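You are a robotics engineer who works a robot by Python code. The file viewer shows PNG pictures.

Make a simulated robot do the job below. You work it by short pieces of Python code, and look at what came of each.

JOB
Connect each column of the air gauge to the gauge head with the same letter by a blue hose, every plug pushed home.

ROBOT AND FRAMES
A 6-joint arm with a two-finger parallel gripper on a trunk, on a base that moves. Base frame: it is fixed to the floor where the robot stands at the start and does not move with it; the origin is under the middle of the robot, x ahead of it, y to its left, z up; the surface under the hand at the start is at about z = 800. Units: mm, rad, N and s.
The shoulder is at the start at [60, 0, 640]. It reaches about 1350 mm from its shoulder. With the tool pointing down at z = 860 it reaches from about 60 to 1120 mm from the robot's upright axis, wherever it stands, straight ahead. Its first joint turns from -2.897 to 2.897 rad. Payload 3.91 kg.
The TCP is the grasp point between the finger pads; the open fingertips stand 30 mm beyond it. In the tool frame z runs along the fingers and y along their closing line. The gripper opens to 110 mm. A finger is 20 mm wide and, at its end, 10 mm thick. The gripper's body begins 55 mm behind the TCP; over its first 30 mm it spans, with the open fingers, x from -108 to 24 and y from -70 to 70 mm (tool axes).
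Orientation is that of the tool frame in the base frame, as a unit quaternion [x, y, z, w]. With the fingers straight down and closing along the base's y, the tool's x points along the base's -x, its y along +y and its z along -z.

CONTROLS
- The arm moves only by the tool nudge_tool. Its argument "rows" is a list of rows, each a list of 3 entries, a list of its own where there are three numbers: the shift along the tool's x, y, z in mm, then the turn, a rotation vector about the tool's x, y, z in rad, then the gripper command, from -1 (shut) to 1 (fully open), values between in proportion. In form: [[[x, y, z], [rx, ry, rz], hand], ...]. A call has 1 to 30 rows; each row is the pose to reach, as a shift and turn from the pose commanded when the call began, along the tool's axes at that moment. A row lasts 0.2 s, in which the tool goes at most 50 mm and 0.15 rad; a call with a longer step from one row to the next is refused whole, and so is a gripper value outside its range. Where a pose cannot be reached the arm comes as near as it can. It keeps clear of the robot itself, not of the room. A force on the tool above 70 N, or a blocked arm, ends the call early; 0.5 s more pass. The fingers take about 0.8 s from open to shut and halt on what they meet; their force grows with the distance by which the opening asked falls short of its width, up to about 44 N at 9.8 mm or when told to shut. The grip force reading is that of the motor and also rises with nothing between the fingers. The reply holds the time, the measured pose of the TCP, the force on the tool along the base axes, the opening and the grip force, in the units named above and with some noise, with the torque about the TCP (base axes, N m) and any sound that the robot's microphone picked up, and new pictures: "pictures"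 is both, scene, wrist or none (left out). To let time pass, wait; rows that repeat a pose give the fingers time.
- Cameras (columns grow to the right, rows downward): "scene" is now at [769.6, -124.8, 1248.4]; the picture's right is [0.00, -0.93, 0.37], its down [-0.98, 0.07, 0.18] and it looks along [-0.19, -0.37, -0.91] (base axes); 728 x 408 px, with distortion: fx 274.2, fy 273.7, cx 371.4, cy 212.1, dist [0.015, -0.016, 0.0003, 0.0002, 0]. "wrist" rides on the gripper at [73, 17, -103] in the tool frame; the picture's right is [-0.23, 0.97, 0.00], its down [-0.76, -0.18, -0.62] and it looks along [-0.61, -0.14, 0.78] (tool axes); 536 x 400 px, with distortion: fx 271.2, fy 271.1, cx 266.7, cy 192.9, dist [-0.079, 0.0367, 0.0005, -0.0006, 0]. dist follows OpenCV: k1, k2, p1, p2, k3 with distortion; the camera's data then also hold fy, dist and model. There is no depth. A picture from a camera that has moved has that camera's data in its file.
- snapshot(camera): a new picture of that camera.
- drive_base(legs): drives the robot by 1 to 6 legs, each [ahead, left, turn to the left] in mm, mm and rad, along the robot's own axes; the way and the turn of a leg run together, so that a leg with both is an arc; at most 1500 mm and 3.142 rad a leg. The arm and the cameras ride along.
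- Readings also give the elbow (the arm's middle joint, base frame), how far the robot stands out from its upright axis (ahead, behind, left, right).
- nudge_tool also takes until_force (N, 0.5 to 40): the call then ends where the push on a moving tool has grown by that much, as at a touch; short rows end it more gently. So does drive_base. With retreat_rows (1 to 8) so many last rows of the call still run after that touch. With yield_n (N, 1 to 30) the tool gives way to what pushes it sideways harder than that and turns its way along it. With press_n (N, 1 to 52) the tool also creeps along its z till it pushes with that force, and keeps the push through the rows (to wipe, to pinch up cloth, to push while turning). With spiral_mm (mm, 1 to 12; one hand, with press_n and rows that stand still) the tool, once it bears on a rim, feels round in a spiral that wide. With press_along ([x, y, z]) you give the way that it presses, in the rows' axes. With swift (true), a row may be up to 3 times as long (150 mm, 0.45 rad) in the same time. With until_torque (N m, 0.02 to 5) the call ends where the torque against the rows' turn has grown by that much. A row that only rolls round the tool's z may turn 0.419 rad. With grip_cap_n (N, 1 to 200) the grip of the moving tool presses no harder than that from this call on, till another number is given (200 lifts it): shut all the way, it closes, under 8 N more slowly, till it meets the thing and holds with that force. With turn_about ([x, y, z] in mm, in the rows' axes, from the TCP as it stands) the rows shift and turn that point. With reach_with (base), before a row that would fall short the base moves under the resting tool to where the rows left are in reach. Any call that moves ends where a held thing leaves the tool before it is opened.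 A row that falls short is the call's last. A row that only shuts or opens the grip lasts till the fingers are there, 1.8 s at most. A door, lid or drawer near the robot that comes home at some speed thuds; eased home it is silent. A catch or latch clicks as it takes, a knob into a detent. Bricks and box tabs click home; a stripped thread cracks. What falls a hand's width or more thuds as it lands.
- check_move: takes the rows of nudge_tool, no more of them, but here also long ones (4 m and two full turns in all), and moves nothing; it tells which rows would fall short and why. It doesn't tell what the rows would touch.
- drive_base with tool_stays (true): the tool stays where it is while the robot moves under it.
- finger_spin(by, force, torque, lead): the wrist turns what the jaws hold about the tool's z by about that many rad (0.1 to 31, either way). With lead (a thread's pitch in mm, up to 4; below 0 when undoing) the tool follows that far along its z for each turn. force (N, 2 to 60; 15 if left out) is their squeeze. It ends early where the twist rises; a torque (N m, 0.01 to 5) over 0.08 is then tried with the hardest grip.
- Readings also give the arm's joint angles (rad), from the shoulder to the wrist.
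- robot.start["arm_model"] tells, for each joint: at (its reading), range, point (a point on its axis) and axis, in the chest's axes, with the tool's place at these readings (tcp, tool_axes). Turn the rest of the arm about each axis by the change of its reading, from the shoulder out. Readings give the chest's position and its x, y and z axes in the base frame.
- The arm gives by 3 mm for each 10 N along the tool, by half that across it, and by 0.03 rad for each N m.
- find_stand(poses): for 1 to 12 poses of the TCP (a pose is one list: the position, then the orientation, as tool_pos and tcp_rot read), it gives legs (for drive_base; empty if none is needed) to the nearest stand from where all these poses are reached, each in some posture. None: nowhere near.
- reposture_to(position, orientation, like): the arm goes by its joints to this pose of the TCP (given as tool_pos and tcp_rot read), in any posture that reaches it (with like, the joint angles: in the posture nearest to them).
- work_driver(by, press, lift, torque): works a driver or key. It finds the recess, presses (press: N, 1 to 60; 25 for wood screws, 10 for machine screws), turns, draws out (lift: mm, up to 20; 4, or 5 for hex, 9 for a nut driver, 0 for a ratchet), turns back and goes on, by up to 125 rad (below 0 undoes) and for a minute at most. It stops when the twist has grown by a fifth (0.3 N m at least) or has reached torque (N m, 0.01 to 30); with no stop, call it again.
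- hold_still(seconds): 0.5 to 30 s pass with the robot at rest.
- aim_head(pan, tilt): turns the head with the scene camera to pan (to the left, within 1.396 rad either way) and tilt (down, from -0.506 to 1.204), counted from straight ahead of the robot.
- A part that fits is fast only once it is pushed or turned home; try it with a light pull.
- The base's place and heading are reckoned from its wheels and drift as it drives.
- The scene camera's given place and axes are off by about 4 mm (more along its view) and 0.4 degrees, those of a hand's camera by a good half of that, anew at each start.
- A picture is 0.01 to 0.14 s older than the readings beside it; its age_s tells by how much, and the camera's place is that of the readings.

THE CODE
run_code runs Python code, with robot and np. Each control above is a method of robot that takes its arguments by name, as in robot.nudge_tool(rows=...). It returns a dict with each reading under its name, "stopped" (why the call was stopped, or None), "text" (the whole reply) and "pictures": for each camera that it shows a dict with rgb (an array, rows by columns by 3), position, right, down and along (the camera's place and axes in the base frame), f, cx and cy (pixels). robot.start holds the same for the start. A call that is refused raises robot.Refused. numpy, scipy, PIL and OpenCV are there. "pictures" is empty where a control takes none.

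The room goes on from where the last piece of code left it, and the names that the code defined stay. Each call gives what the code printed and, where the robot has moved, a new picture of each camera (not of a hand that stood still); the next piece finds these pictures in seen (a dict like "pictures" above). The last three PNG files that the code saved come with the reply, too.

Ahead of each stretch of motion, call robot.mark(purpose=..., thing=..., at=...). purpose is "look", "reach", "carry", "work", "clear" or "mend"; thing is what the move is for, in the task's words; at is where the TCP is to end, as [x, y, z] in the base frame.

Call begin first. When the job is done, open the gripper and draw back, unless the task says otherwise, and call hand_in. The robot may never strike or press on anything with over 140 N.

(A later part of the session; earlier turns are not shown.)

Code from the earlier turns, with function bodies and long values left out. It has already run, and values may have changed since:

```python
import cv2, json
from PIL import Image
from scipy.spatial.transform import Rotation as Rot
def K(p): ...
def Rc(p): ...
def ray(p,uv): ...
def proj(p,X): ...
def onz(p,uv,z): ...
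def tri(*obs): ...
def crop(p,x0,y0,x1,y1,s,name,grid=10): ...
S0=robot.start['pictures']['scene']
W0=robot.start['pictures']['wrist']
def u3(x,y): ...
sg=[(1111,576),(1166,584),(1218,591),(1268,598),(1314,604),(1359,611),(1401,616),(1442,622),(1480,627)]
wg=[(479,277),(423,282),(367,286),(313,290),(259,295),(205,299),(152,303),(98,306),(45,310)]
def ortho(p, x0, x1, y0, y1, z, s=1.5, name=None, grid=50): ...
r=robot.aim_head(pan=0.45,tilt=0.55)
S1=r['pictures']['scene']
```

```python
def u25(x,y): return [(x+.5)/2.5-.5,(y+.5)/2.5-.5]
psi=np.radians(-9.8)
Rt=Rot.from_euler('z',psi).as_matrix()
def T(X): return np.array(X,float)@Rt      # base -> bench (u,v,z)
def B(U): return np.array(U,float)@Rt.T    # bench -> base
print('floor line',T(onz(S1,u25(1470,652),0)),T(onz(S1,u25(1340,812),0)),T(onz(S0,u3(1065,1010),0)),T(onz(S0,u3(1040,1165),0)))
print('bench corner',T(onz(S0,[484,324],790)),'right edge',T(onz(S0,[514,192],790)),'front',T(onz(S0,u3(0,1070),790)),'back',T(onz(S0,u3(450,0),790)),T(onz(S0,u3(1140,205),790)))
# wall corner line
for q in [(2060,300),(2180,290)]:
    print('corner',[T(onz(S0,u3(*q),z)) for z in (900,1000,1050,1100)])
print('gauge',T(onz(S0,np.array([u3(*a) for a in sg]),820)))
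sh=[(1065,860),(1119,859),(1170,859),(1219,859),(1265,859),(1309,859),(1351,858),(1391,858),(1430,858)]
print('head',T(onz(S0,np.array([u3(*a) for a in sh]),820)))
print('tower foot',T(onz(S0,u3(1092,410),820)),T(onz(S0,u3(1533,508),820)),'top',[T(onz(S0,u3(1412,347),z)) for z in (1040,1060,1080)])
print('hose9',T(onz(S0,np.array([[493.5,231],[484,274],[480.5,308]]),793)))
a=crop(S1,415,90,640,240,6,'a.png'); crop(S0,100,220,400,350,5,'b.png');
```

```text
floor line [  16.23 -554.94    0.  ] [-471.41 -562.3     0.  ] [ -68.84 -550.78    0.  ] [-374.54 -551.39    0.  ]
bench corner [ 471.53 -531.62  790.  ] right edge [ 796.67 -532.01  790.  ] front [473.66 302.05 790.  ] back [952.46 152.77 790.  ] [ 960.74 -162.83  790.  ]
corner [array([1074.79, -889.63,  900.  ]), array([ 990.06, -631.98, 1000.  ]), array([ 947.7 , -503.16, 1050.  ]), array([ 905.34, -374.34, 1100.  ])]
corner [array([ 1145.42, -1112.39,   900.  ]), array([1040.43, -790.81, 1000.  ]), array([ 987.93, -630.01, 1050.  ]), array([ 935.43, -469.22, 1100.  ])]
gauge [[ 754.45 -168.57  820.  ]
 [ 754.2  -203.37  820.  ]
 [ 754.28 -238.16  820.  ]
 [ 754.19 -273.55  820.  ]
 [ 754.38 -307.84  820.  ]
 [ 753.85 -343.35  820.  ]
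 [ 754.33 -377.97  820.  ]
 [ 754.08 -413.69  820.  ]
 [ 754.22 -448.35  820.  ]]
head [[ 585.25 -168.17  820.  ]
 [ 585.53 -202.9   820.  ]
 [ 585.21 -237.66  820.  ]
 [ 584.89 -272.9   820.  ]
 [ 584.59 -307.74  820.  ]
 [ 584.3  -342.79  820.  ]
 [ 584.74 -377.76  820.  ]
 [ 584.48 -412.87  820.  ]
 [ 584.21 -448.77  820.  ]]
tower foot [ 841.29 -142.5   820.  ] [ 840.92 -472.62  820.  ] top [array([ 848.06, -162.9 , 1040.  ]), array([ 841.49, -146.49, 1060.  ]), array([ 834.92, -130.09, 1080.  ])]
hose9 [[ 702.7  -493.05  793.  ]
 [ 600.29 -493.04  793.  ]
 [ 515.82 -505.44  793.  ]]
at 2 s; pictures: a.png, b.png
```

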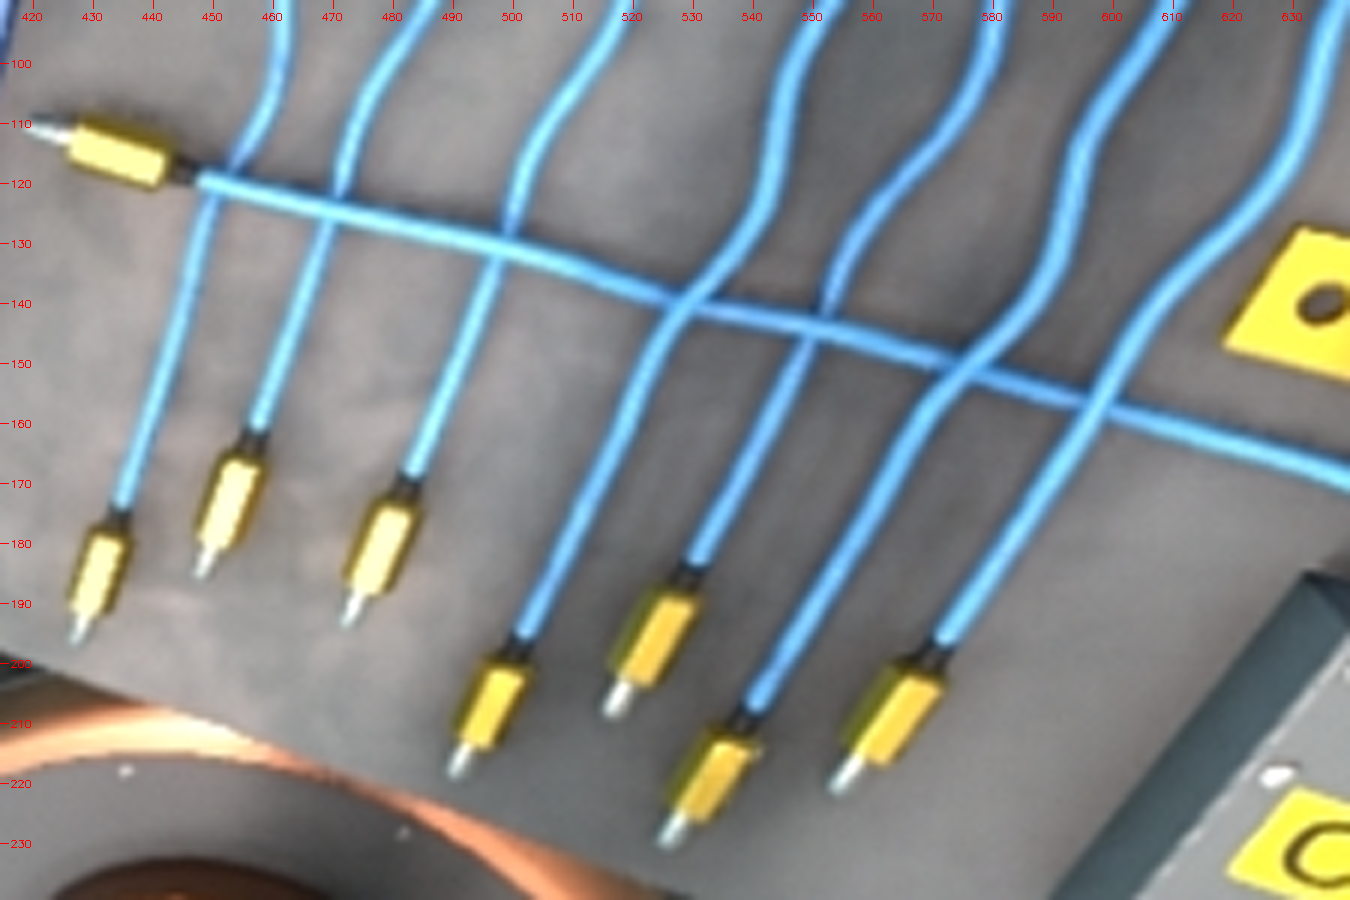

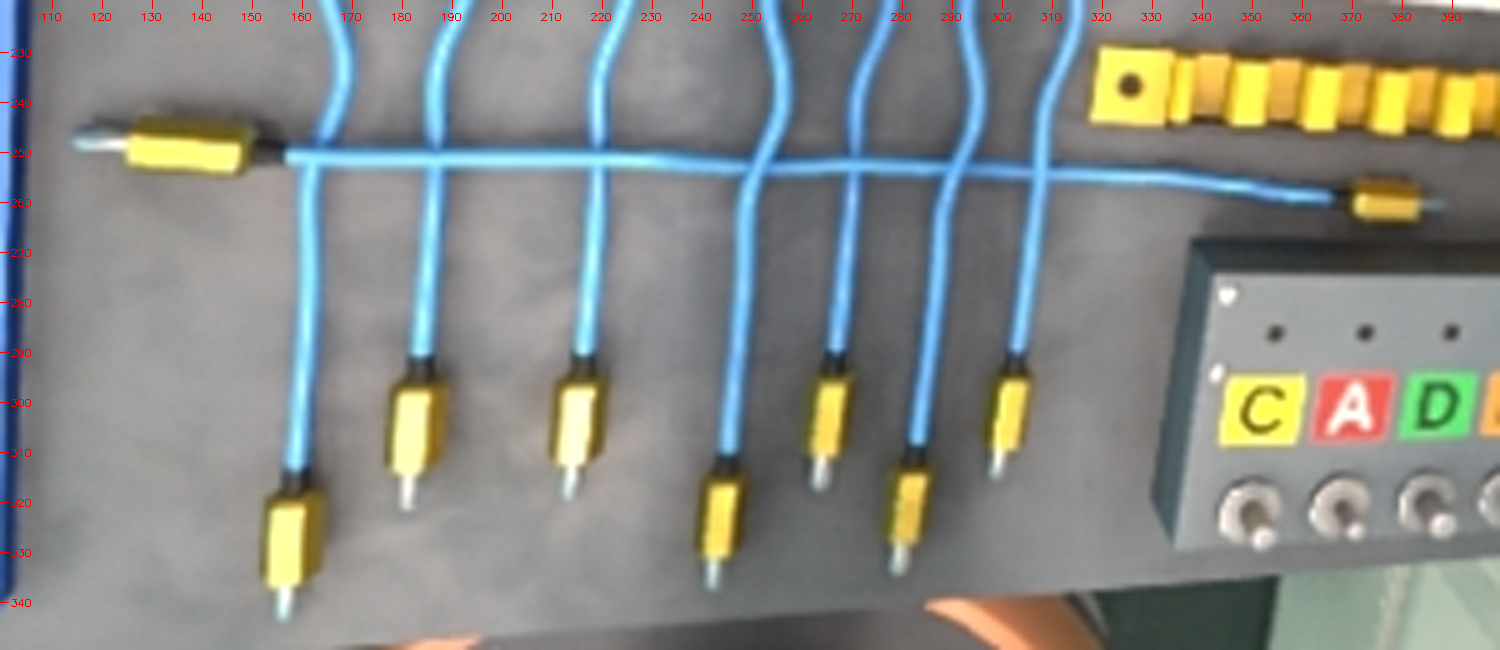

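```python
from scipy.optimize import least_squares
AM=robot.start['arm_model']
q_at=np.array(AM['at']);pts=np.array(AM['point']);axs=np.array(AM['axis']);rng=np.array(AM['range'])
CH=np.array(robot.start['chest position']);CA=np.array(robot.start['chest axes']).T
TA=Rot.from_matrix(np.array(AM['tool_axes']).T).as_matrix()
JI=[0,1,3,4,5,6]
def fk(q,full=False):
    R=np.eye(3);t=np.zeros(3);P=[]
    for i in range(7):
        P.append(CH+CA@(R@pts[i]+t))
        if i==2: continue
        Ri=Rot.from_rotvec(axs[i]/np.linalg.norm(axs[i])*(q[i]-q_at[i])).as_matrix()
        t=t+R@(pts[i]-Ri@pts[i]);R=R@Ri
    p=CH+CA@(R@np.array(AM['tcp'])+t);Rw=CA@R@TA
    return (p,Rw,np.array(P)) if full else (p,Rw)
def ik(p,R,q0):
    def f(x):
        q=np.zeros(7);q[JI]=x;pp,RR=fk(q)
        return np.r_[(pp-p)/200,Rot.from_matrix(RR@R.T).as_rotvec()]
    s=least_squares(f,np.array(q0)[JI]);q=np.zeros(7);q[JI]=s.x
    m=np.minimum(q-rng[:,0],rng[:,1]-q)[JI].min()
    return q,m,np.abs(s.fun).max()
def ori(phi,tilt,down):
    """tool leaning (fingertips->wrist) to bench azimuth phi (deg) by tilt (deg); down='cam' (+x side low) or 'head'"""
    ph=np.radians(phi);t=np.radians(tilt);h=np.array([np.cos(ph),np.sin(ph),0]);up=np.array([0,0,1.])
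    z=-(np.sin(t)*h+np.cos(t)*up); low=np.cos(t)*h-np.sin(t)*up
    x=low if down=='cam' else -low
    return Rt@np.c_[x,np.cross(z,x),z]
print(fk(q_at)[0])
def show(n,U,R,q0=q_at):
    q,m,e=ik(B(U),R,q0);print(n,q,'margin %.2f err %.3f'%(m,e));return q
show('gap pinch',[660,-455,820],ori(180,0,'cam'))
show('far pick',[890,0,815],ori(180,50,'cam'))
show('near pick a',[570,0,815],ori(0,50,'cam'),[0,.2,0,1.8,0,1.9,2.9])
for v in(-448,-168):
  for ph in (0,50,90): q=show(f'head {v} {ph}',[585,v,850],ori(ph,40,'head'))
  for ph in (90,130): q=show(f'gauge {v} {ph}',[754,v,850],ori(ph,40,'head'),q)
  show(f'dangle {v}',[440,v,720],ori(180,37,'head'),q)
  show(f'dangle b {v}',[440,v,720],ori(180,55,'cam'))
# rail corners in the tool frame
R0=Rot.from_quat(robot.start['tcp_rot']).as_matrix();p0=np.array(robot.start['tool_pos'])
def totool(p,pos,R):
    o=dict(p);o['position']=(np.array(p['position'])-pos)@R
    for k in('right','down','along'):o[k]=np.array(p[k])@R
    return o
Wt=totool(W0,p0,R0)
for q in [(180,790),(1420,590),(20,995),(1606,800),(1485,577),(1565,650)]:
    d=ray(Wt,u3(*q));o=Wt['position'];print(q,'x=24:',o+d*(24-o[0])/d[0],' z=-55:',o+d*(-55-o[2])/d[2])
for q in [(1103,325),(1150,320),(1103,425),(487,463),(530,535),(445,475)]:
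    d=ray(Wt,u3(*q));o=Wt['position'];print(q,' z=30:',o+d*(30-o[2])/d[2])
s=robot.snapshot(camera='scene');print(s['text'])
```

```text
[ 673.04  -89.03 1208.69]
gap pinch [ 0.83  0.33  0.    1.62 -0.    1.19 -0.66] margin 0.82 err 0.000
far pick [ 0.19  0.25  0.    1.9   0.09  0.13 -0.1 ] margin 0.67 err 0.000
near pick a [ 0.19  0.24  0.    1.91 -0.01  1.87  3.13] margin -0.13 err 0.000
head -448 0 [ 0.78  0.41  0.    1.54 -0.39  1.78 -0.57] margin 0.23 err 0.000
head -448 50 [ 0.7   0.25  0.    1.76 -0.71  1.33 -1.15] margin 0.67 err 0.000
head -448 90 [ 0.73  0.12  0.    1.94 -0.81  0.85 -1.64] margin 0.62 err 0.000
gauge -448 90 [ 0.61  0.35  0.    1.63 -0.77  0.98 -1.63] margin 0.94 err 0.000
gauge -448 130 [ 0.7   0.25  0.    1.76 -0.47  0.5  -2.46] margin 0.54 err 0.000
dangle -448 [ 1.23  0.09  0.    2.24  0.95  0.7  -4.91] margin -1.91 err 0.000
dangle b -448 [ 1.31  0.12  0.    2.32  1.42  0.85 -2.24] margin 0.25 err 0.000
head -168 0 [ 0.44  0.21  0.    1.82 -0.17  1.79 -0.24] margin 0.22 err 0.000
head -168 50 [ 0.3   0.11  0.    1.95 -0.57  1.52 -0.84] margin 0.49 err 0.000
head -168 90 [ 0.26 -0.03  0.    2.11 -0.79  1.13 -1.29] margin 0.45 err 0.000
gauge -168 90 [ 0.24  0.24  0.    1.79 -0.76  1.19 -1.31] margin 0.78 err 0.000
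gauge -168 130 [ 0.3   0.11  0.    1.95 -0.77  0.68 -1.88] margin 0.61 err 0.000
dangle -168 [ 0.78 -0.28  0.    2.6  -2.2  -0.44 -1.4 ] margin -0.03 err 0.000
dangle b -168 [ 0.87 -0.27  0.    2.7   1.77  0.57 -2.25] margin -0.14 err 0.000
(180, 790) x=24: [ 24.   -54.29 -56.25]  z=-55: [ 22.71 -56.24 -55.  ]
(1420, 590) x=24: [ 24.    55.51 -56.04]  z=-55: [ 22.93  56.35 -55.  ]
(20, 995) x=24: [ 24.   -55.23 -75.22]  z=-55: [ -11.44 -109.56  -55.  ]
(1606, 800) x=24: [ 24.    54.91 -75.09]  z=-55: [-11.06  82.04 -55.  ]
(1485, 577) x=24: [ 24.    60.39 -55.81]  z=-55: [ 23.17  61.13 -55.  ]
(1565, 650) x=24: [ 24.    60.5  -63.86]  z=-55: [ 13.04  70.27 -55.  ]
(1103, 325)  z=30: [10.9  56.23 30.  ]
(1150, 320)  z=30: [10.11 64.12 30.  ]
(1103, 425)  z=30: [-8.45 56.07 30.  ]
(487, 463)  z=30: [  9.52 -57.43  30.  ]
(530, 535)  z=30: [ -7.88 -56.51  30.  ]
(445, 475)  z=30: [  9.   -66.61  30.  ]
taken
at 2 s; pictures: none, as the robot has not moved
```

```python
from scipy.spatial.transform import Slerp
from scipy.interpolate import CubicSpline, PchipInterpolator
LOG=[]   # every picture with its readings
ST={}
def upd(r,tag=''):
    ST['r']=r;ST['p']=np.array(r['tool_pos'],float);ST['R']=Rot.from_quat(r['tcp_rot']).as_matrix();ST['q']=np.array(r['joint angles'])
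    for c,p in r['pictures'].items():
        p['cam']=c;p['tp']=ST['p'].copy();p['tR']=ST['R'].copy();p['tag']=tag;p['head']=r['head pan, tilt'];LOG.append(p);ST[c]=p
    return r
def brief(r):
    print('t',r['t'],'U',T(r['tool_pos']),'F',T(r['wrist_force']),'Tq',T(r['wrist_torque']),'w',r['grip_width'],'gf',r['grasp_force'],'stop',r['stopped'],'q',r['joint angles'],'out',r['stands out'])
    known=('t:','tool_pos','tcp_rot','wrist_force','wrist_torque','grip_width','grasp_force','joint angles','elbow','robot x','stands out','chest','head pan')
    for l in r['text'].split('\n'):
        if not l.startswith(known): print('   >',l)
def gcmd(w): return float(np.clip(w/55-1,-1,1))
def torows(poses,p0=None,R0=None):
    p0=ST['p'] if p0 is None else p0;R0=ST['R'] if R0 is None else R0
    return [[list(map(float,(p-p0)@R0)),list(map(float,Rot.from_matrix(R0.T@R).as_rotvec())),gcmd(w)] for p,R,w in poses]
def path(wps,step=40,astep=0.12,tip=0.,ease=True,start=None):
    """wps: list of (bench pos of TCP, R, width); smooth path from the present pose"""
    p0,R0,w0=start if start is not None else (ST['p'],ST['R'],ST['w'])
    P=np.array([p0]+[B(w[0]) for w in wps]);Rs=Rot.from_matrix(np.array([R0]+[w[1] for w in wps]));W=[w0]+[w[2] for w in wps]
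    d=[max(np.linalg.norm(P[i+1]-P[i])/step,(Rs[i].inv()*Rs[i+1]).magnitude()/astep,1e-3) for i in range(len(P)-1)]
    s=np.r_[0,np.cumsum(d)];fp=PchipInterpolator(s,P);sl=Slerp(s,Rs)
    ss=np.linspace(0,s[-1],400);pp=fp(ss);rr=sl(ss)
    c=np.maximum(np.linalg.norm(np.diff(pp,axis=0),axis=1)/step,(rr[:-1].inv()*rr[1:]).magnitude()/astep)+1e-9
    c=np.r_[0,np.cumsum(c)];L=c[-1]
    a=min(2.,np.sqrt(L)) if ease else 0.
    n=max(1,int(np.ceil(L+a)));Tt=n;t=np.arange(1,n+1.);vm=L/(Tt-a)
    x=np.where(t<a,vm*t*t/(2*a+1e-9),np.where(t>Tt-a,L-vm*(Tt-t)**2/(2*a+1e-9),vm*(t-a/2)))
    sv=np.clip(np.interp(x,c,ss),0,s[-1])
    return [(fp(v),sl(v).as_matrix(),float(np.interp(v,s,W))) for v in sv]
def simulate(poses):
    q=ST['q'].copy();m=9;j=0
    for p,R,w in poses:
        qn,mm,e=ik(p,R,q);m=min(m,mm);j=max(j,np.abs(qn-q).max());q=qn
    print('rows',len(poses),'min margin %.2f max joint step %.2f'%(m,j),'end q',q);return m
def run(poses,pictures='both',tag='',quiet=False,**kw):
    p0,R0=ST['p'],ST['R']
    while True:
        part,poses=poses[:30],poses[30:]
        k=dict(kw)
        if pictures and not poses:k['pictures']=pictures
        r=upd(robot.nudge_tool(rows=torows(part,p0,R0),**k),tag);ST['w']=part[-1][2]
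        if not quiet or r['stopped']:brief(r)
        if r['stopped'] or not poses: return r
        p0,R0=part[-1][0],part[-1][1]
def go(wps,step=40,astep=0.12,hold=0,**kw):
    ps=path(wps,step,astep);ps+= [ps[-1]]*hold
    return run(ps,**kw)
for p,c,rr in((S0,'scene',robot.start),(W0,'wrist',robot.start)):pass
upd(robot.start,'start');upd(r,'left');ST['w']=110
Rv=ori(180,0,'cam')
robot.mark(purpose="reach",thing="blue hose beside the wall",at=list(B([655,-445,960])))
r=upd(robot.aim_head(pan=0,tilt=0.45),'head0');brief(r);print(r['head pan, tilt'])
ps=path([([640,-330,1100],Rv,100),([650,-440,990],Rv,90)]);simulate(ps)
r=run(ps,tag='gap1');print(r['head pan, tilt'])
crop(ST['scene'],0,0,728,408,2.5,'a.png',50);crop(ST['wrist'],0,0,536,400,2.5,'b.png',50);
```

```text
t 2.8 U [ 683.53   26.12 1206.8 ] F [-0.64 -0.41 -0.3 ] Tq [0.   0.03 0.01] w 110.0 gf 0.0 stop None q [0.145, 0.098, 0.0, 1.208, 0.0, 1.834, -0.145] out [791.0, 305.0, 305.0, 305.0]
[0.002, 0.45]
rows 16 min margin 0.17 max joint step 0.06 end q [ 0.82  0.25  0.    1.41 -0.    1.47 -0.65]
t 7.3 U [ 649.1  -439.63  989.9 ] F [ 0.38 -0.44  0.1 ] Tq [-0.02 -0.    0.  ] w 90.5 gf 0.0 stop None q [0.824, 0.244, 0.0, 1.419, 0.003, 1.475, -0.653] out [681.0, 305.0, 305.0, 605.0]
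   > joints allow a turn about the tool's z of: [3.665, -2.269]
[0.002, 0.45]
at 7 s; pictures: scene, wrist, a.png, b.png
```

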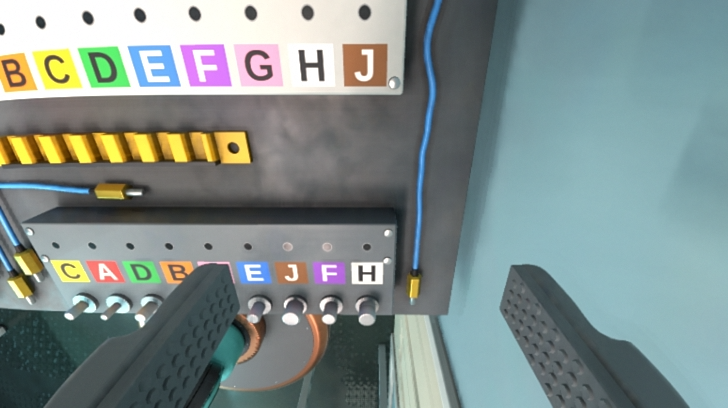

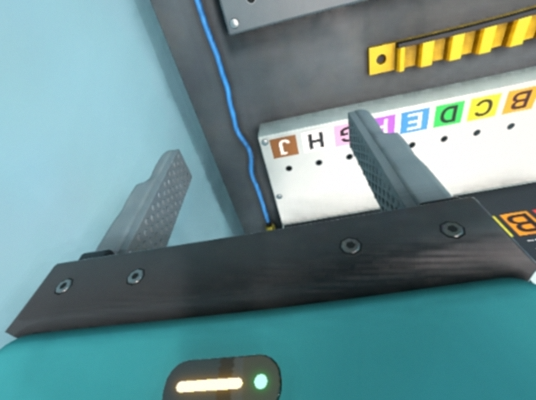

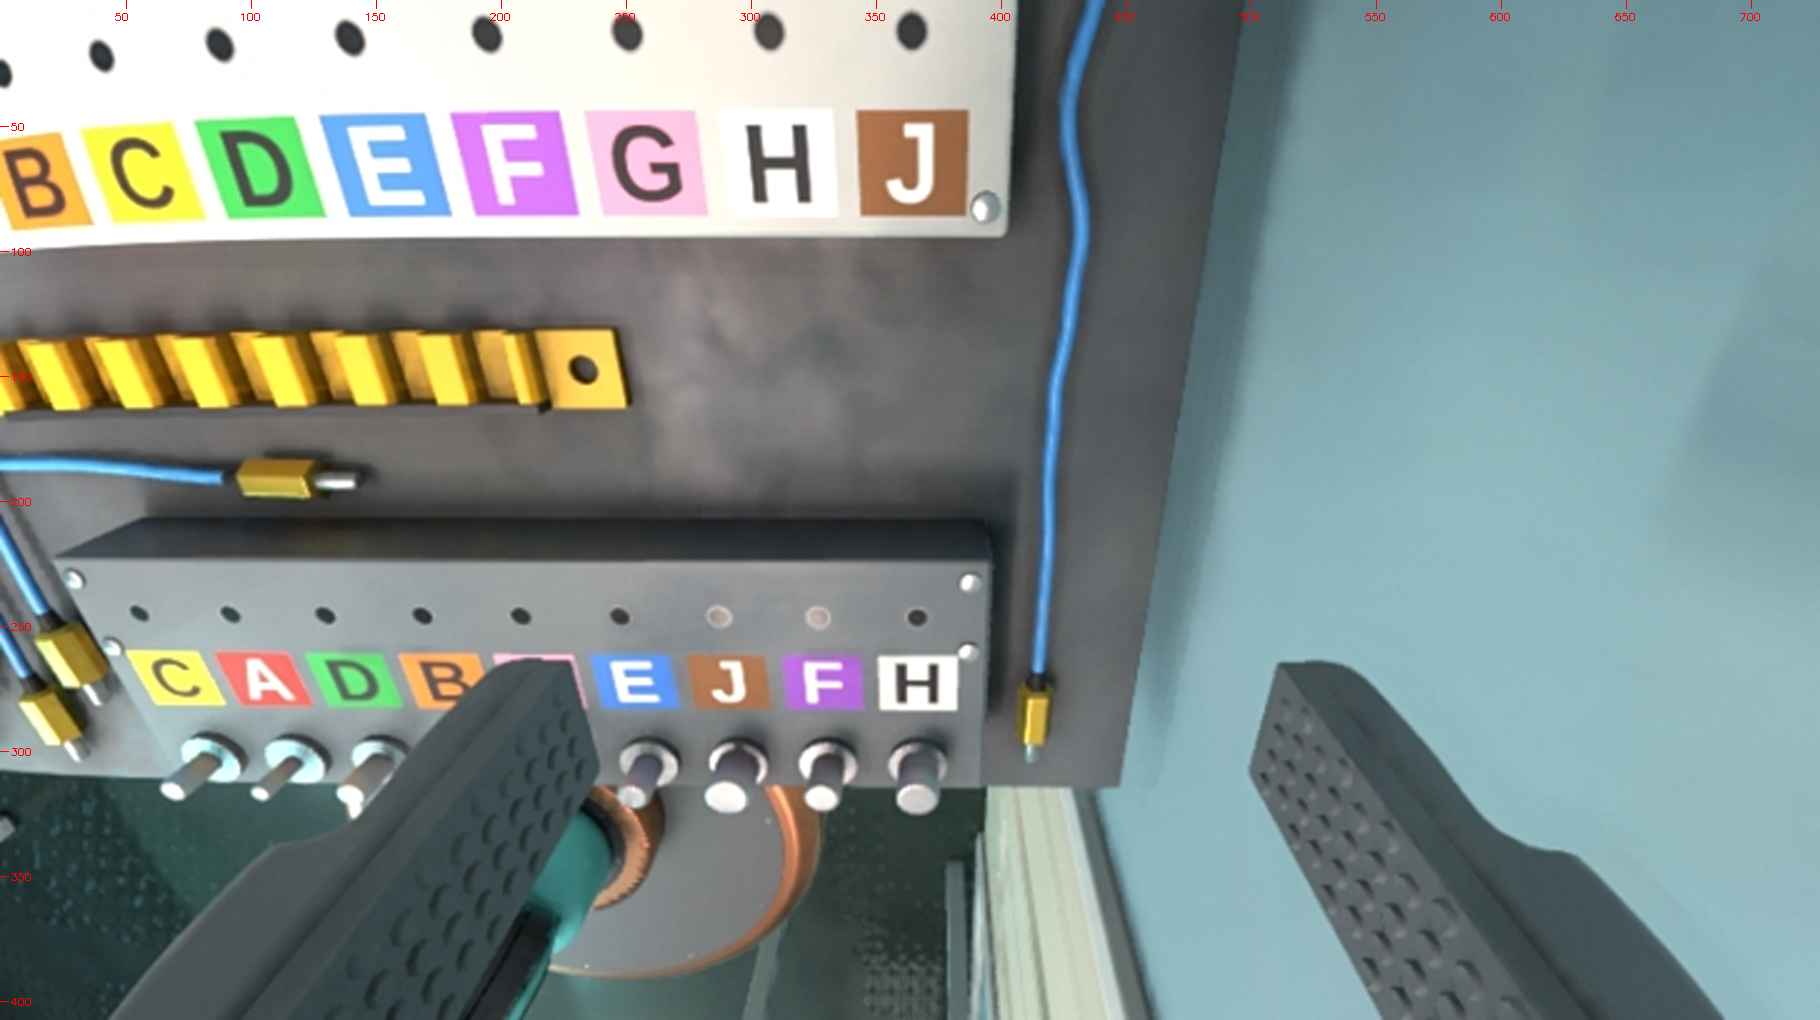

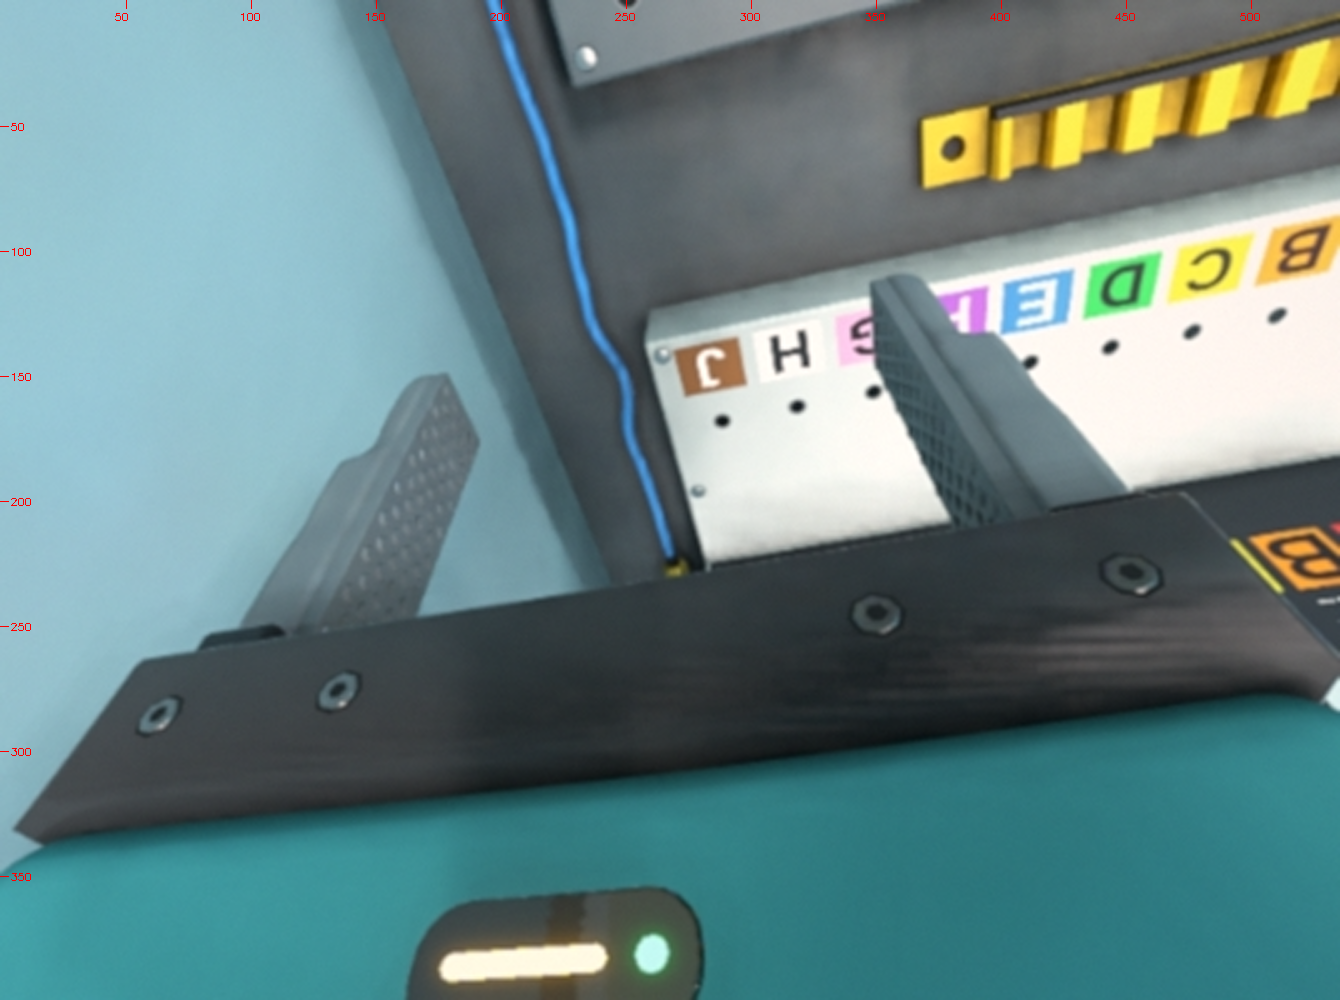

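```python
for p in LOG:
    p.setdefault('raw',{k:np.array(p[k],float).copy() for k in('position','right','down','along')})
CAL={'scene':np.zeros(6),'wrist':np.zeros(6)}
def cal(p,c=None,d=None):
    if 'raw' not in p: p['raw']={k:np.array(p[k],float).copy() for k in('position','right','down','along')}
    c=CAL[p['cam']] if c is None else c
    R=Rc(p['raw']);u,_,vt=np.linalg.svd(R);R=u@vt
    o=dict(p);pos=p['raw']['position']+R@c[:3];R=R@Rot.from_rotvec(c[3:]).as_matrix()
    if d is not None:
        Rd=Rot.from_rotvec(d[3:]).as_matrix();pos=p['tp']+Rd@(pos-p['tp'])+d[:3];R=Rd@R
    o['position']=pos;o['right'],o['down'],o['along']=R.T
    return o
G=np.array([754.2,-168.4,820,585,-168.2,820,0,0.])
def socks(G=None):
    G=globals()['G'] if G is None else G
    i=np.arange(9)-4
    return np.array([B([G[3*k]+j*35*G[6+k],G[3*k+1]-140-35*j,G[3*k+2]]) for k in(0,1) for j in i])
def blob(p,X,rad=3.0,search=7.):
    """dark disc on a level plane near X; returns pixel, quality"""
    s=4.;n=int((search+rad+5)*s);g=(np.arange(-n,n+1))/s
    P=np.stack(np.meshgrid(X[0]+g,X[1]+g,indexing='ij'),-1);P=np.concatenate([P,np.full(P.shape[:2]+(1,),X[2])],-1)
    if ((P.reshape(-1,3)-p['position'])@p['along']).min()<10: return None
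    uv=proj(p,P.reshape(-1,3)).reshape(P.shape[0],P.shape[1],2).astype('f4')
    h,w=p['rgb'].shape[:2];c=uv[n,n]
    if not(7<c[0]<w-7 and 7<c[1]<h-7): return None
    im=cv2.remap(p['rgb'].astype('f4'),uv[...,0],uv[...,1],cv2.INTER_CUBIC,borderMode=cv2.BORDER_REPLICATE).mean(2)
    m=int((rad+3)*s);yy,xx=np.mgrid[-m:m+1,-m:m+1]/s;t=1/(1+np.exp(-(np.hypot(xx,yy)-rad)/0.5))
    sc=cv2.matchTemplate(im,t.astype('f4'),cv2.TM_CCOEFF_NORMED);i,j=np.unravel_index(sc.argmax(),sc.shape)
    if min(i,j)<1 or max(i,j)>sc.shape[0]-2: return None
    di=.5*(sc[i-1,j]-sc[i+1,j])/(sc[i-1,j]-2*sc[i,j]+sc[i+1,j]);dj=.5*(sc[i,j-1]-sc[i,j+1])/(sc[i,j-1]-2*sc[i,j]+sc[i,j+1])
    Y=np.array([X[0]+(i+di+m-n)/s,X[1]+(j+dj+m-n)/s,X[2]])
    return proj(p,Y),sc[i,j],Y
OBS=[]
def collect(k,search=7,thr=0.85,skip=()):
    p=cal(LOG[k]);out=[]
    for i,X in enumerate(socks()):
        if i in skip: continue
        b=blob(p,X,search=search)
        if b and b[1]>thr: out.append((k,i,b[0]));
    return out
for k,p in enumerate(LOG):
    o=collect(k);OBS+=o;print(k,p['cam'],p['tag'],[i for _,i,_ in o])
EXTRA=[]  # (picture, point in tool frame, pixel, sigma)
def ba(verbose=True):
    global G
    ks=sorted({k for k,_,_ in OBS});by={k:([i for kk,i,_ in OBS if kk==k],np.array([uv for kk,_,uv in OBS if kk==k])) for k in ks}
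    def f(x):
        S=socks(x[:8]);c={'scene':x[8:14],'wrist':x[14:20]};res=[]
        for n,k in enumerate(ks):
            d=x[20+6*n:26+6*n];p=cal(LOG[k],c[LOG[k]['cam']],d)
            res+= [((proj(p,S[by[k][0]])-by[k][1])/0.3).ravel(),d/np.r_[[.3]*3,[.0008]*3]]
        for k,Xt,uv,sg_ in EXTRA:
            p=cal(LOG[k],c[LOG[k]['cam']]);res.append((proj(p,LOG[k]['tp']+LOG[k]['tR']@Xt)-uv)/sg_)
        res+=[c['scene']/np.r_[3,3,5,[.006]*3],c['wrist']/np.r_[2,2,3,[.004]*3]]
        return np.concatenate(res)
    s=least_squares(f,np.r_[G,CAL['scene'],CAL['wrist'],np.zeros(6*len(ks))],loss='soft_l1',x_scale='jac')
    G=s.x[:8];CAL['scene']=s.x[8:14];CAL['wrist']=s.x[14:20]
    sd=np.sqrt(np.diag(np.linalg.inv(s.jac.T@s.jac)))
    print('rms',np.sqrt(np.mean(s.fun**2)),'G',G[:6],np.degrees(G[6:]),'sd',sd[:6])
    for c,a in(('scene',8),('wrist',14)):print(c,CAL[c][:3],np.degrees(CAL[c][3:]),'sd',sd[a:a+3],np.degrees(sd[a+3:a+6]))
ba()
Sg=cal(ST['scene']);Wg=cal(ST['wrist'])
crop(Sg,385,255,450,320,14,'a.png',5);crop(Sg,80,170,160,215,14,'b.png',5);crop(Sg,490,250,570,330,12,'c.png',5);
```

```text
0 scene start [0, 1, 2, 3, 4, 5, 6, 7, 8, 9, 10, 11, 12, 13, 14, 15, 16, 17]
1 wrist start [0, 1, 2, 3, 4, 5, 6, 7, 8]
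2 scene left [9, 10, 11]
3 scene head0 [0, 1, 2, 3, 4, 5, 6, 7, 8, 9, 10, 11, 12, 13, 14, 15, 16, 17]
4 scene gap1 []
5 wrist gap1 []
rms 0.17910906497647236 G [ 754.59 -168.44  820.93  585.24 -168.42  820.83] [ 0.05 -0.05] sd [2.32 1.93 2.24 2.42 1.88 2.08]
scene [ 1.5   1.47 -1.46] [ 0.17 -0.11 -0.04] sd [1.76 2.27 1.23] [0.2  0.18 0.12]
wrist [ 0.87 -0.26  1.14] [0.01 0.16 0.01] sd [1.74 1.85 2.41] [0.21 0.22 0.15]
at 7 s; pictures: a.png, b.png, c.png
```

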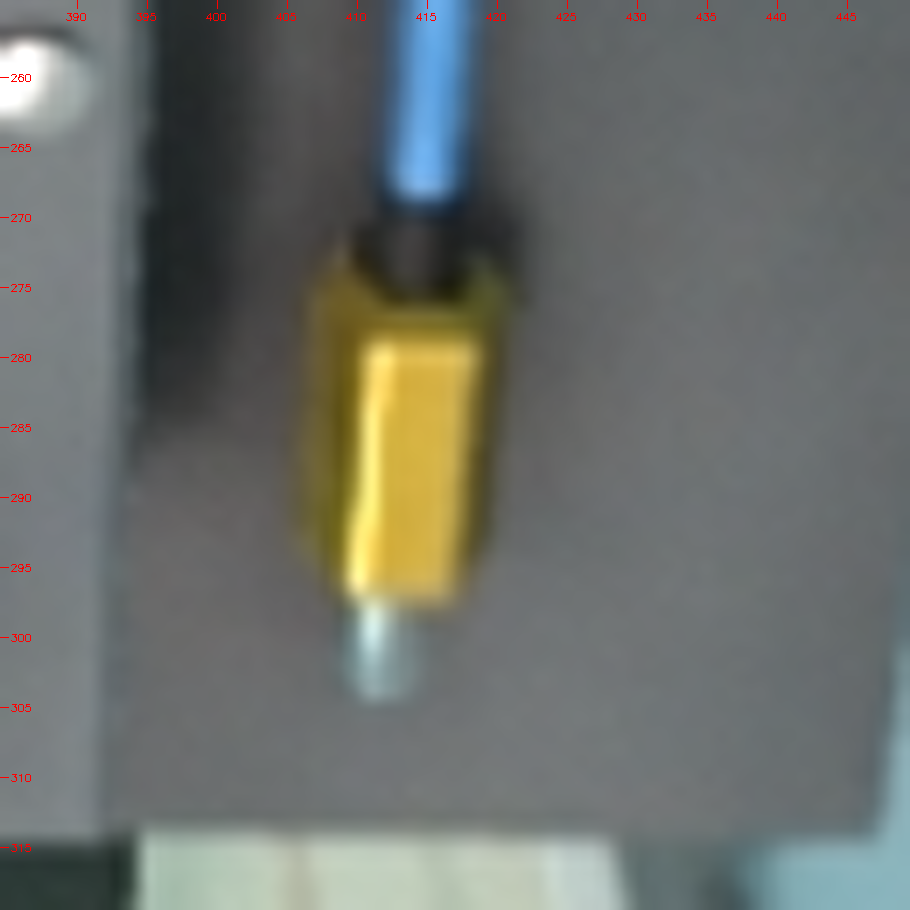

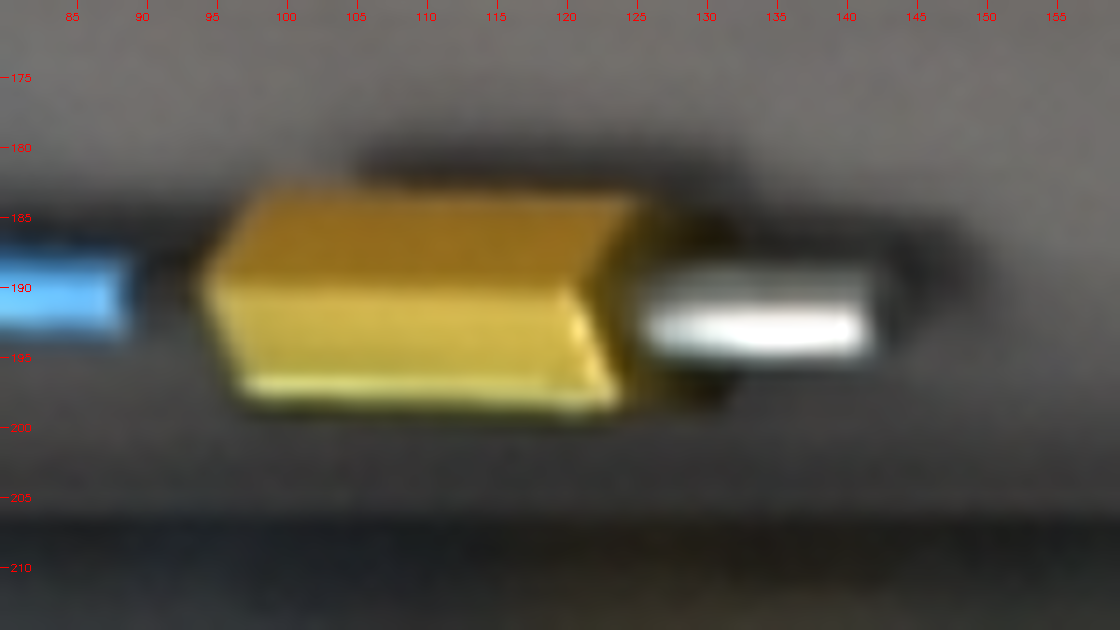

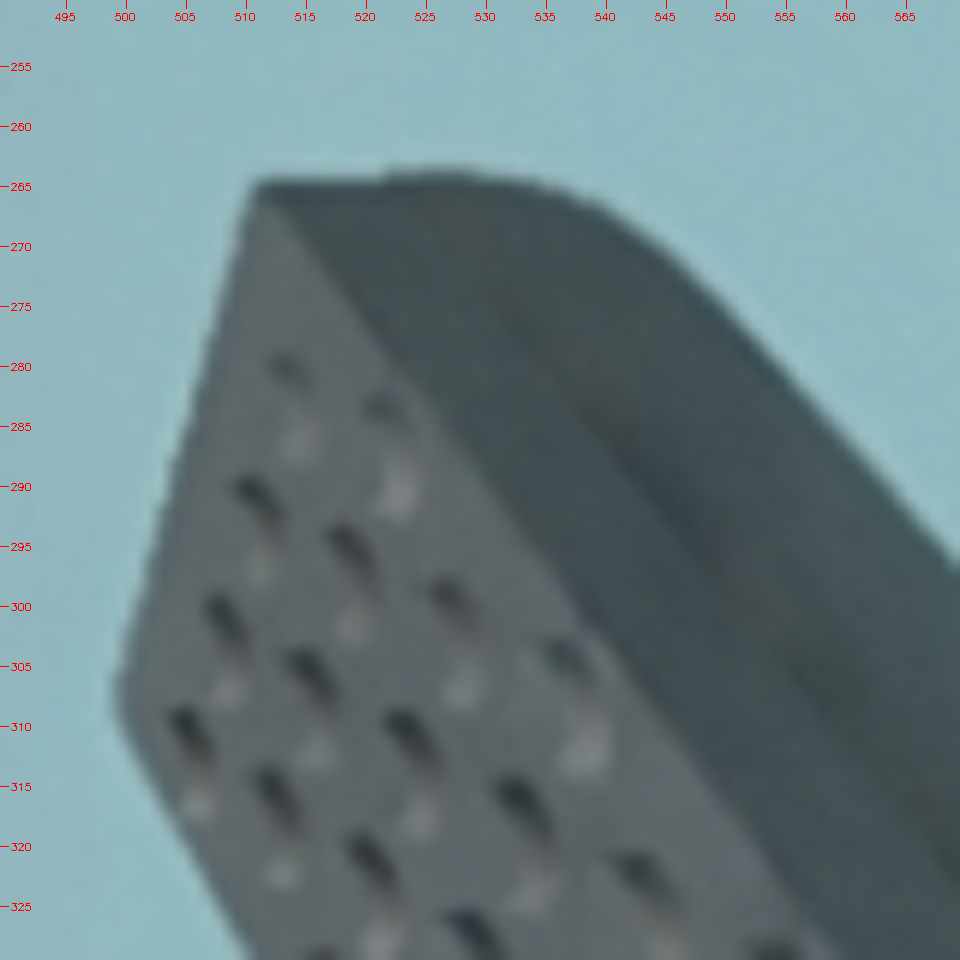

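```python
print(T(tri((cal(S0),u3(1480,627)),(Sg,u25(912,31)),(Wg,u25(722,421)))[0]),T(tri((cal(S0),u3(1430,858)),(Sg,u25(917,617)))[0]))
print(T(tri((cal(S0),u3(1218,591)),(Sg,u25(101,55)),(Wg,u25(1191,331)))[0]),T(tri((cal(S0),u3(1065,860)),(Sg,u25(139,613)))[0]))
print(tri((Sg,u25(912,31)),(Wg,u25(722,421))))
print(Sg['position'],Wg['position'],S0['position'],ST['r']['chest position'],ST['r']['robot x, y, heading'])
crop(Sg,190,250,260,330,12,'a.png',5);crop(Wg,150,135,210,195,14,'b.png',5);crop(Wg,335,100,395,160,14,'c.png',5);
```

```text
[ 754.14 -435.56  831.65] [ 590.63 -435.6   833.14]
[ 753.46 -230.24  831.95] [ 589.44 -164.71  830.28]
(array([ 669.04, -557.2 ,  829.61]), [array([-0.6, -0.1]), array([-0.3,  0. ])])
[ 631.56 -556.47 1029.35] [ 498.21 -514.39 1093.95] [ 769.6 -124.8 1248.4] [62.1, -1.8, 638.2] [-1.5, -0.6, -0.001]
at 7 s; pictures: a.png, b.png, c.png
```

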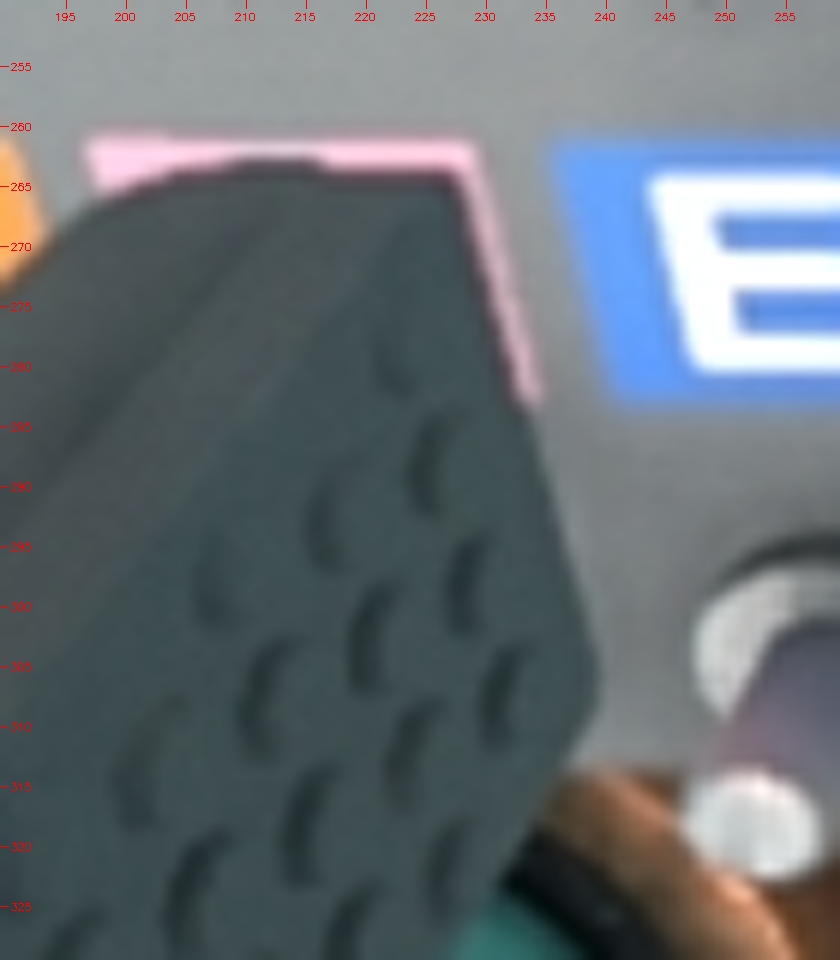

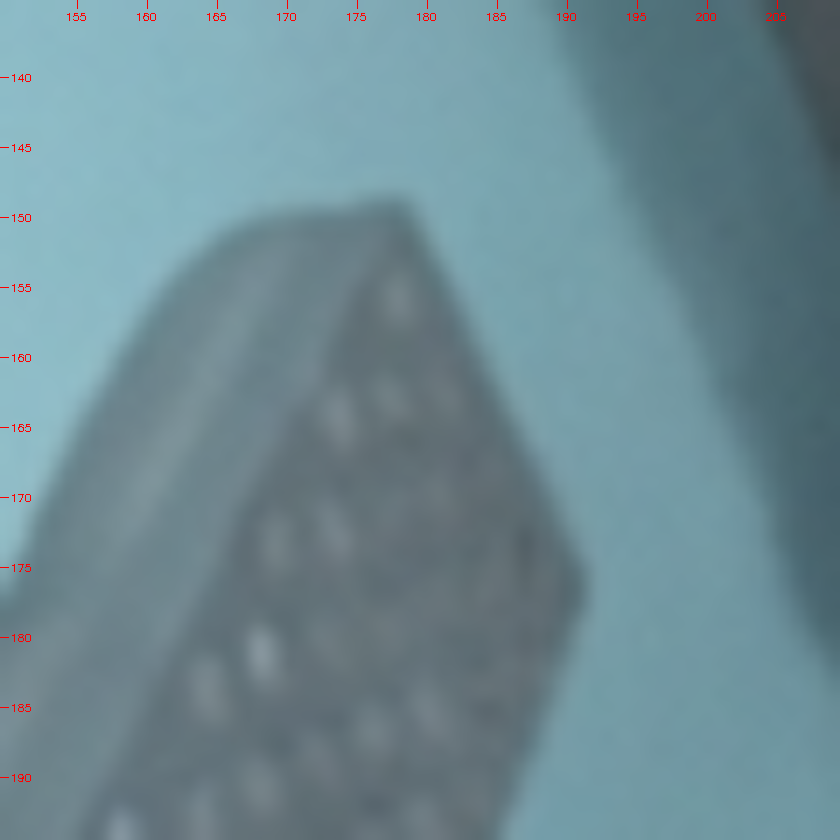

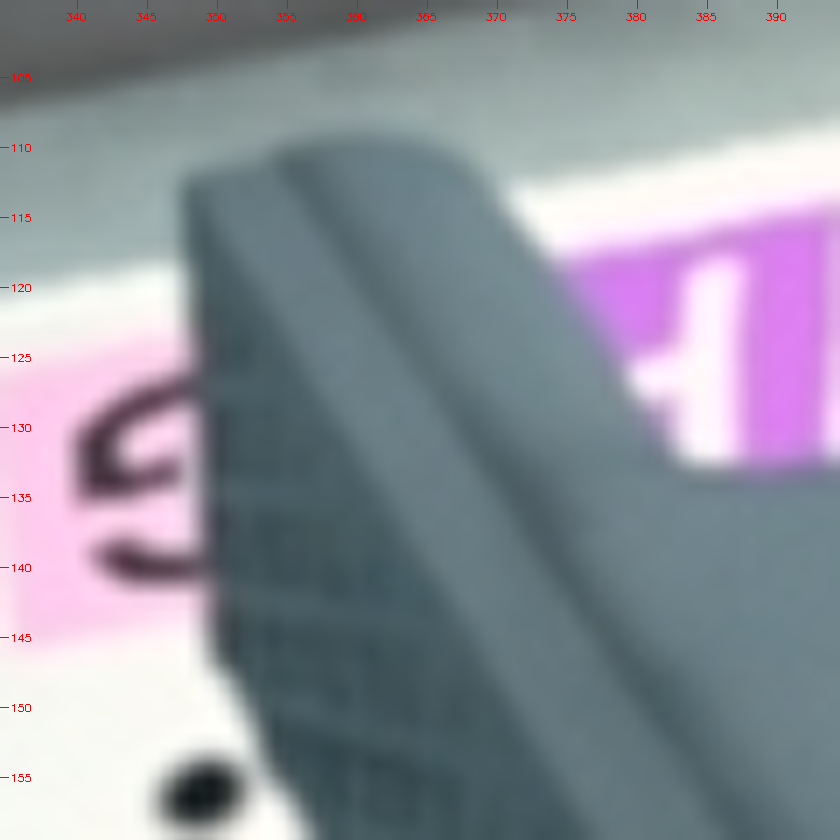

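```python
def tool(p): 
    q=cal(p);return totool(q,p['tp'],p['tR'])
CAL={'scene':np.zeros(6),'wrist':np.zeros(6)}
fc=[((510.7,264.5),(191.5,176)),((498.8,307.5),(178.5,148.5)),((227.7,263.8),(349.5,145.5)),((239.7,307),(347.5,112.3))]
for a,b in fc: print(tri((tool(LOG[4]),a),(tool(LOG[5]),b)))
G=np.array([754,-300,831.5,590,-300,831.5,0,0.,34.])
def socks(G=None):
    G=globals()['G'] if G is None else G
    i=np.arange(9)-4
    return np.array([B([G[3*k]+j*G[8]*G[6+k],G[3*k+1]-G[8]*j,G[3*k+2]]) for k in(0,1) for j in i])
OBS=[]
for k,p in enumerate(LOG):
    o=collect(k);OBS+=o;print(k,p['cam'],p['tag'],[i for _,i,_ in o])
def ba():
    global G
    ks=sorted({k for k,_,_ in OBS});by={k:([i for kk,i,_ in OBS if kk==k],np.array([uv for kk,_,uv in OBS if kk==k])) for k in ks}
    def f(x):
        S=socks(x[:9]);c={'scene':x[9:15],'wrist':x[15:21]};res=[]
        for n,k in enumerate(ks):
            d=x[21+6*n:27+6*n];p=cal(LOG[k],c[LOG[k]['cam']],d)
            res+= [((proj(p,S[by[k][0]])-by[k][1])/0.3).ravel(),d/np.r_[[.3]*3,[.001]*3]]
        for k,Xt,uv,sg_ in EXTRA:
            p=cal(LOG[k],c[LOG[k]['cam']]);res.append((proj(p,LOG[k]['tp']+LOG[k]['tR']@Xt)-uv)/sg_)
        res+=[c['scene']/np.r_[3,3,5,[.006]*3],c['wrist']/np.r_[2,2,3,[.004]*3]]
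        return np.concatenate(res)
    s=least_squares(f,np.r_[G,CAL['scene'],CAL['wrist'],np.zeros(6*len(ks))],loss='soft_l1',x_scale='jac')
    G=s.x[:9];CAL['scene']=s.x[9:15];CAL['wrist']=s.x[15:21]
    sd=np.sqrt(np.diag(np.linalg.inv(s.jac.T@s.jac)))
    print('rms',np.sqrt(np.mean(s.fun**2)),'G',G[:6],np.degrees(G[6:8]),G[8],'sd',sd[:6])
    for c,a in(('scene',9),('wrist',15)):print(c,CAL[c][:3],np.degrees(CAL[c][3:]),'sd',sd[a:a+3],np.degrees(sd[a+3:a+6]))
    return s
s=ba()
for a,b in fc: print(tri((tool(LOG[4]),a),(tool(LOG[5]),b)))
print(s.x[21:].reshape(-1,6)*[1,1,1,1000,1000,1000])
```

```text
(array([-13.15, -48.66,  36.14]), [array([10.1,  2. ]), array([ 4.1, -2.4])])
(array([  6.7 , -48.89,  36.86]), [array([8.7, 2.3]), array([ 4.4, -2.3])])
(array([-14.53,  47.25,  35.86]), [array([-0.2, -0. ]), array([-0.1, -0. ])])
(array([ 5.61, 47.78, 37.22]), [array([ 0.8, -0. ]), array([0.5, 0.1])])
0 scene start [0, 1, 2, 3, 4, 5, 6, 7, 8, 9, 10, 11, 12, 13, 14, 15, 16, 17]
1 wrist start [0, 1, 2, 3, 4, 5, 6, 7, 8]
2 scene left [9, 10, 11]
3 scene head0 [0, 1, 2, 3, 4, 5, 6, 7, 8, 9, 10, 11, 12, 13, 14, 15, 16, 17]
4 scene gap1 [2, 3, 4, 5, 6, 7, 8, 9, 10, 11, 12, 13, 14, 17]
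5 wrist gap1 [1, 2, 3, 6, 7, 8]
rms 0.2665124734092303 G [ 751.58 -299.49  832.96  586.48 -299.42  833.18] [ 0.02 -0.01] 34.0366583224789 sd [2.6  1.91 1.27 2.44 1.77 1.22]
scene [ 2.4   4.41 -2.92] [ 0.08 -0.32 -0.1 ] sd [1.86 2.54 1.2 ] [0.13 0.05 0.08]
wrist [ 1.63 -0.28  5.97] [ 0.09 -0.08 -0.01] sd [2.07 1.61 1.82] [0.2  0.08 0.09]
(array([-11.85, -46.59,  31.25]), [array([-0.3, -0.1]), array([-0.1,  0.1])])
(array([  7.03, -46.58,  31.54]), [array([-0.4, -0.1]), array([-0.2,  0.1])])
(array([-12.02,  45.57,  31.07]), [array([-1., -0.]), array([-0.5, -0.1])])
(array([ 7.16, 45.71, 31.48]), [array([-0.5,  0. ]), array([-0.3, -0.1])])
[[-0.02 -0.02 -0.01 -0.1   0.09  0.01]
 [-0.04  0.02 -0.01  0.01  0.19  0.04]
 [ 0.    0.01 -0.01  0.06 -0.02 -0.06]
 [ 0.03  0.01  0.02 -0.03 -0.12  0.02]
 [-0.03 -0.01  0.03  0.19  0.   -0.09]
 [ 0.06 -0.   -0.02 -0.1  -0.07 -0.11]]
at 7 s; pictures: none, as the robot has not moved
```

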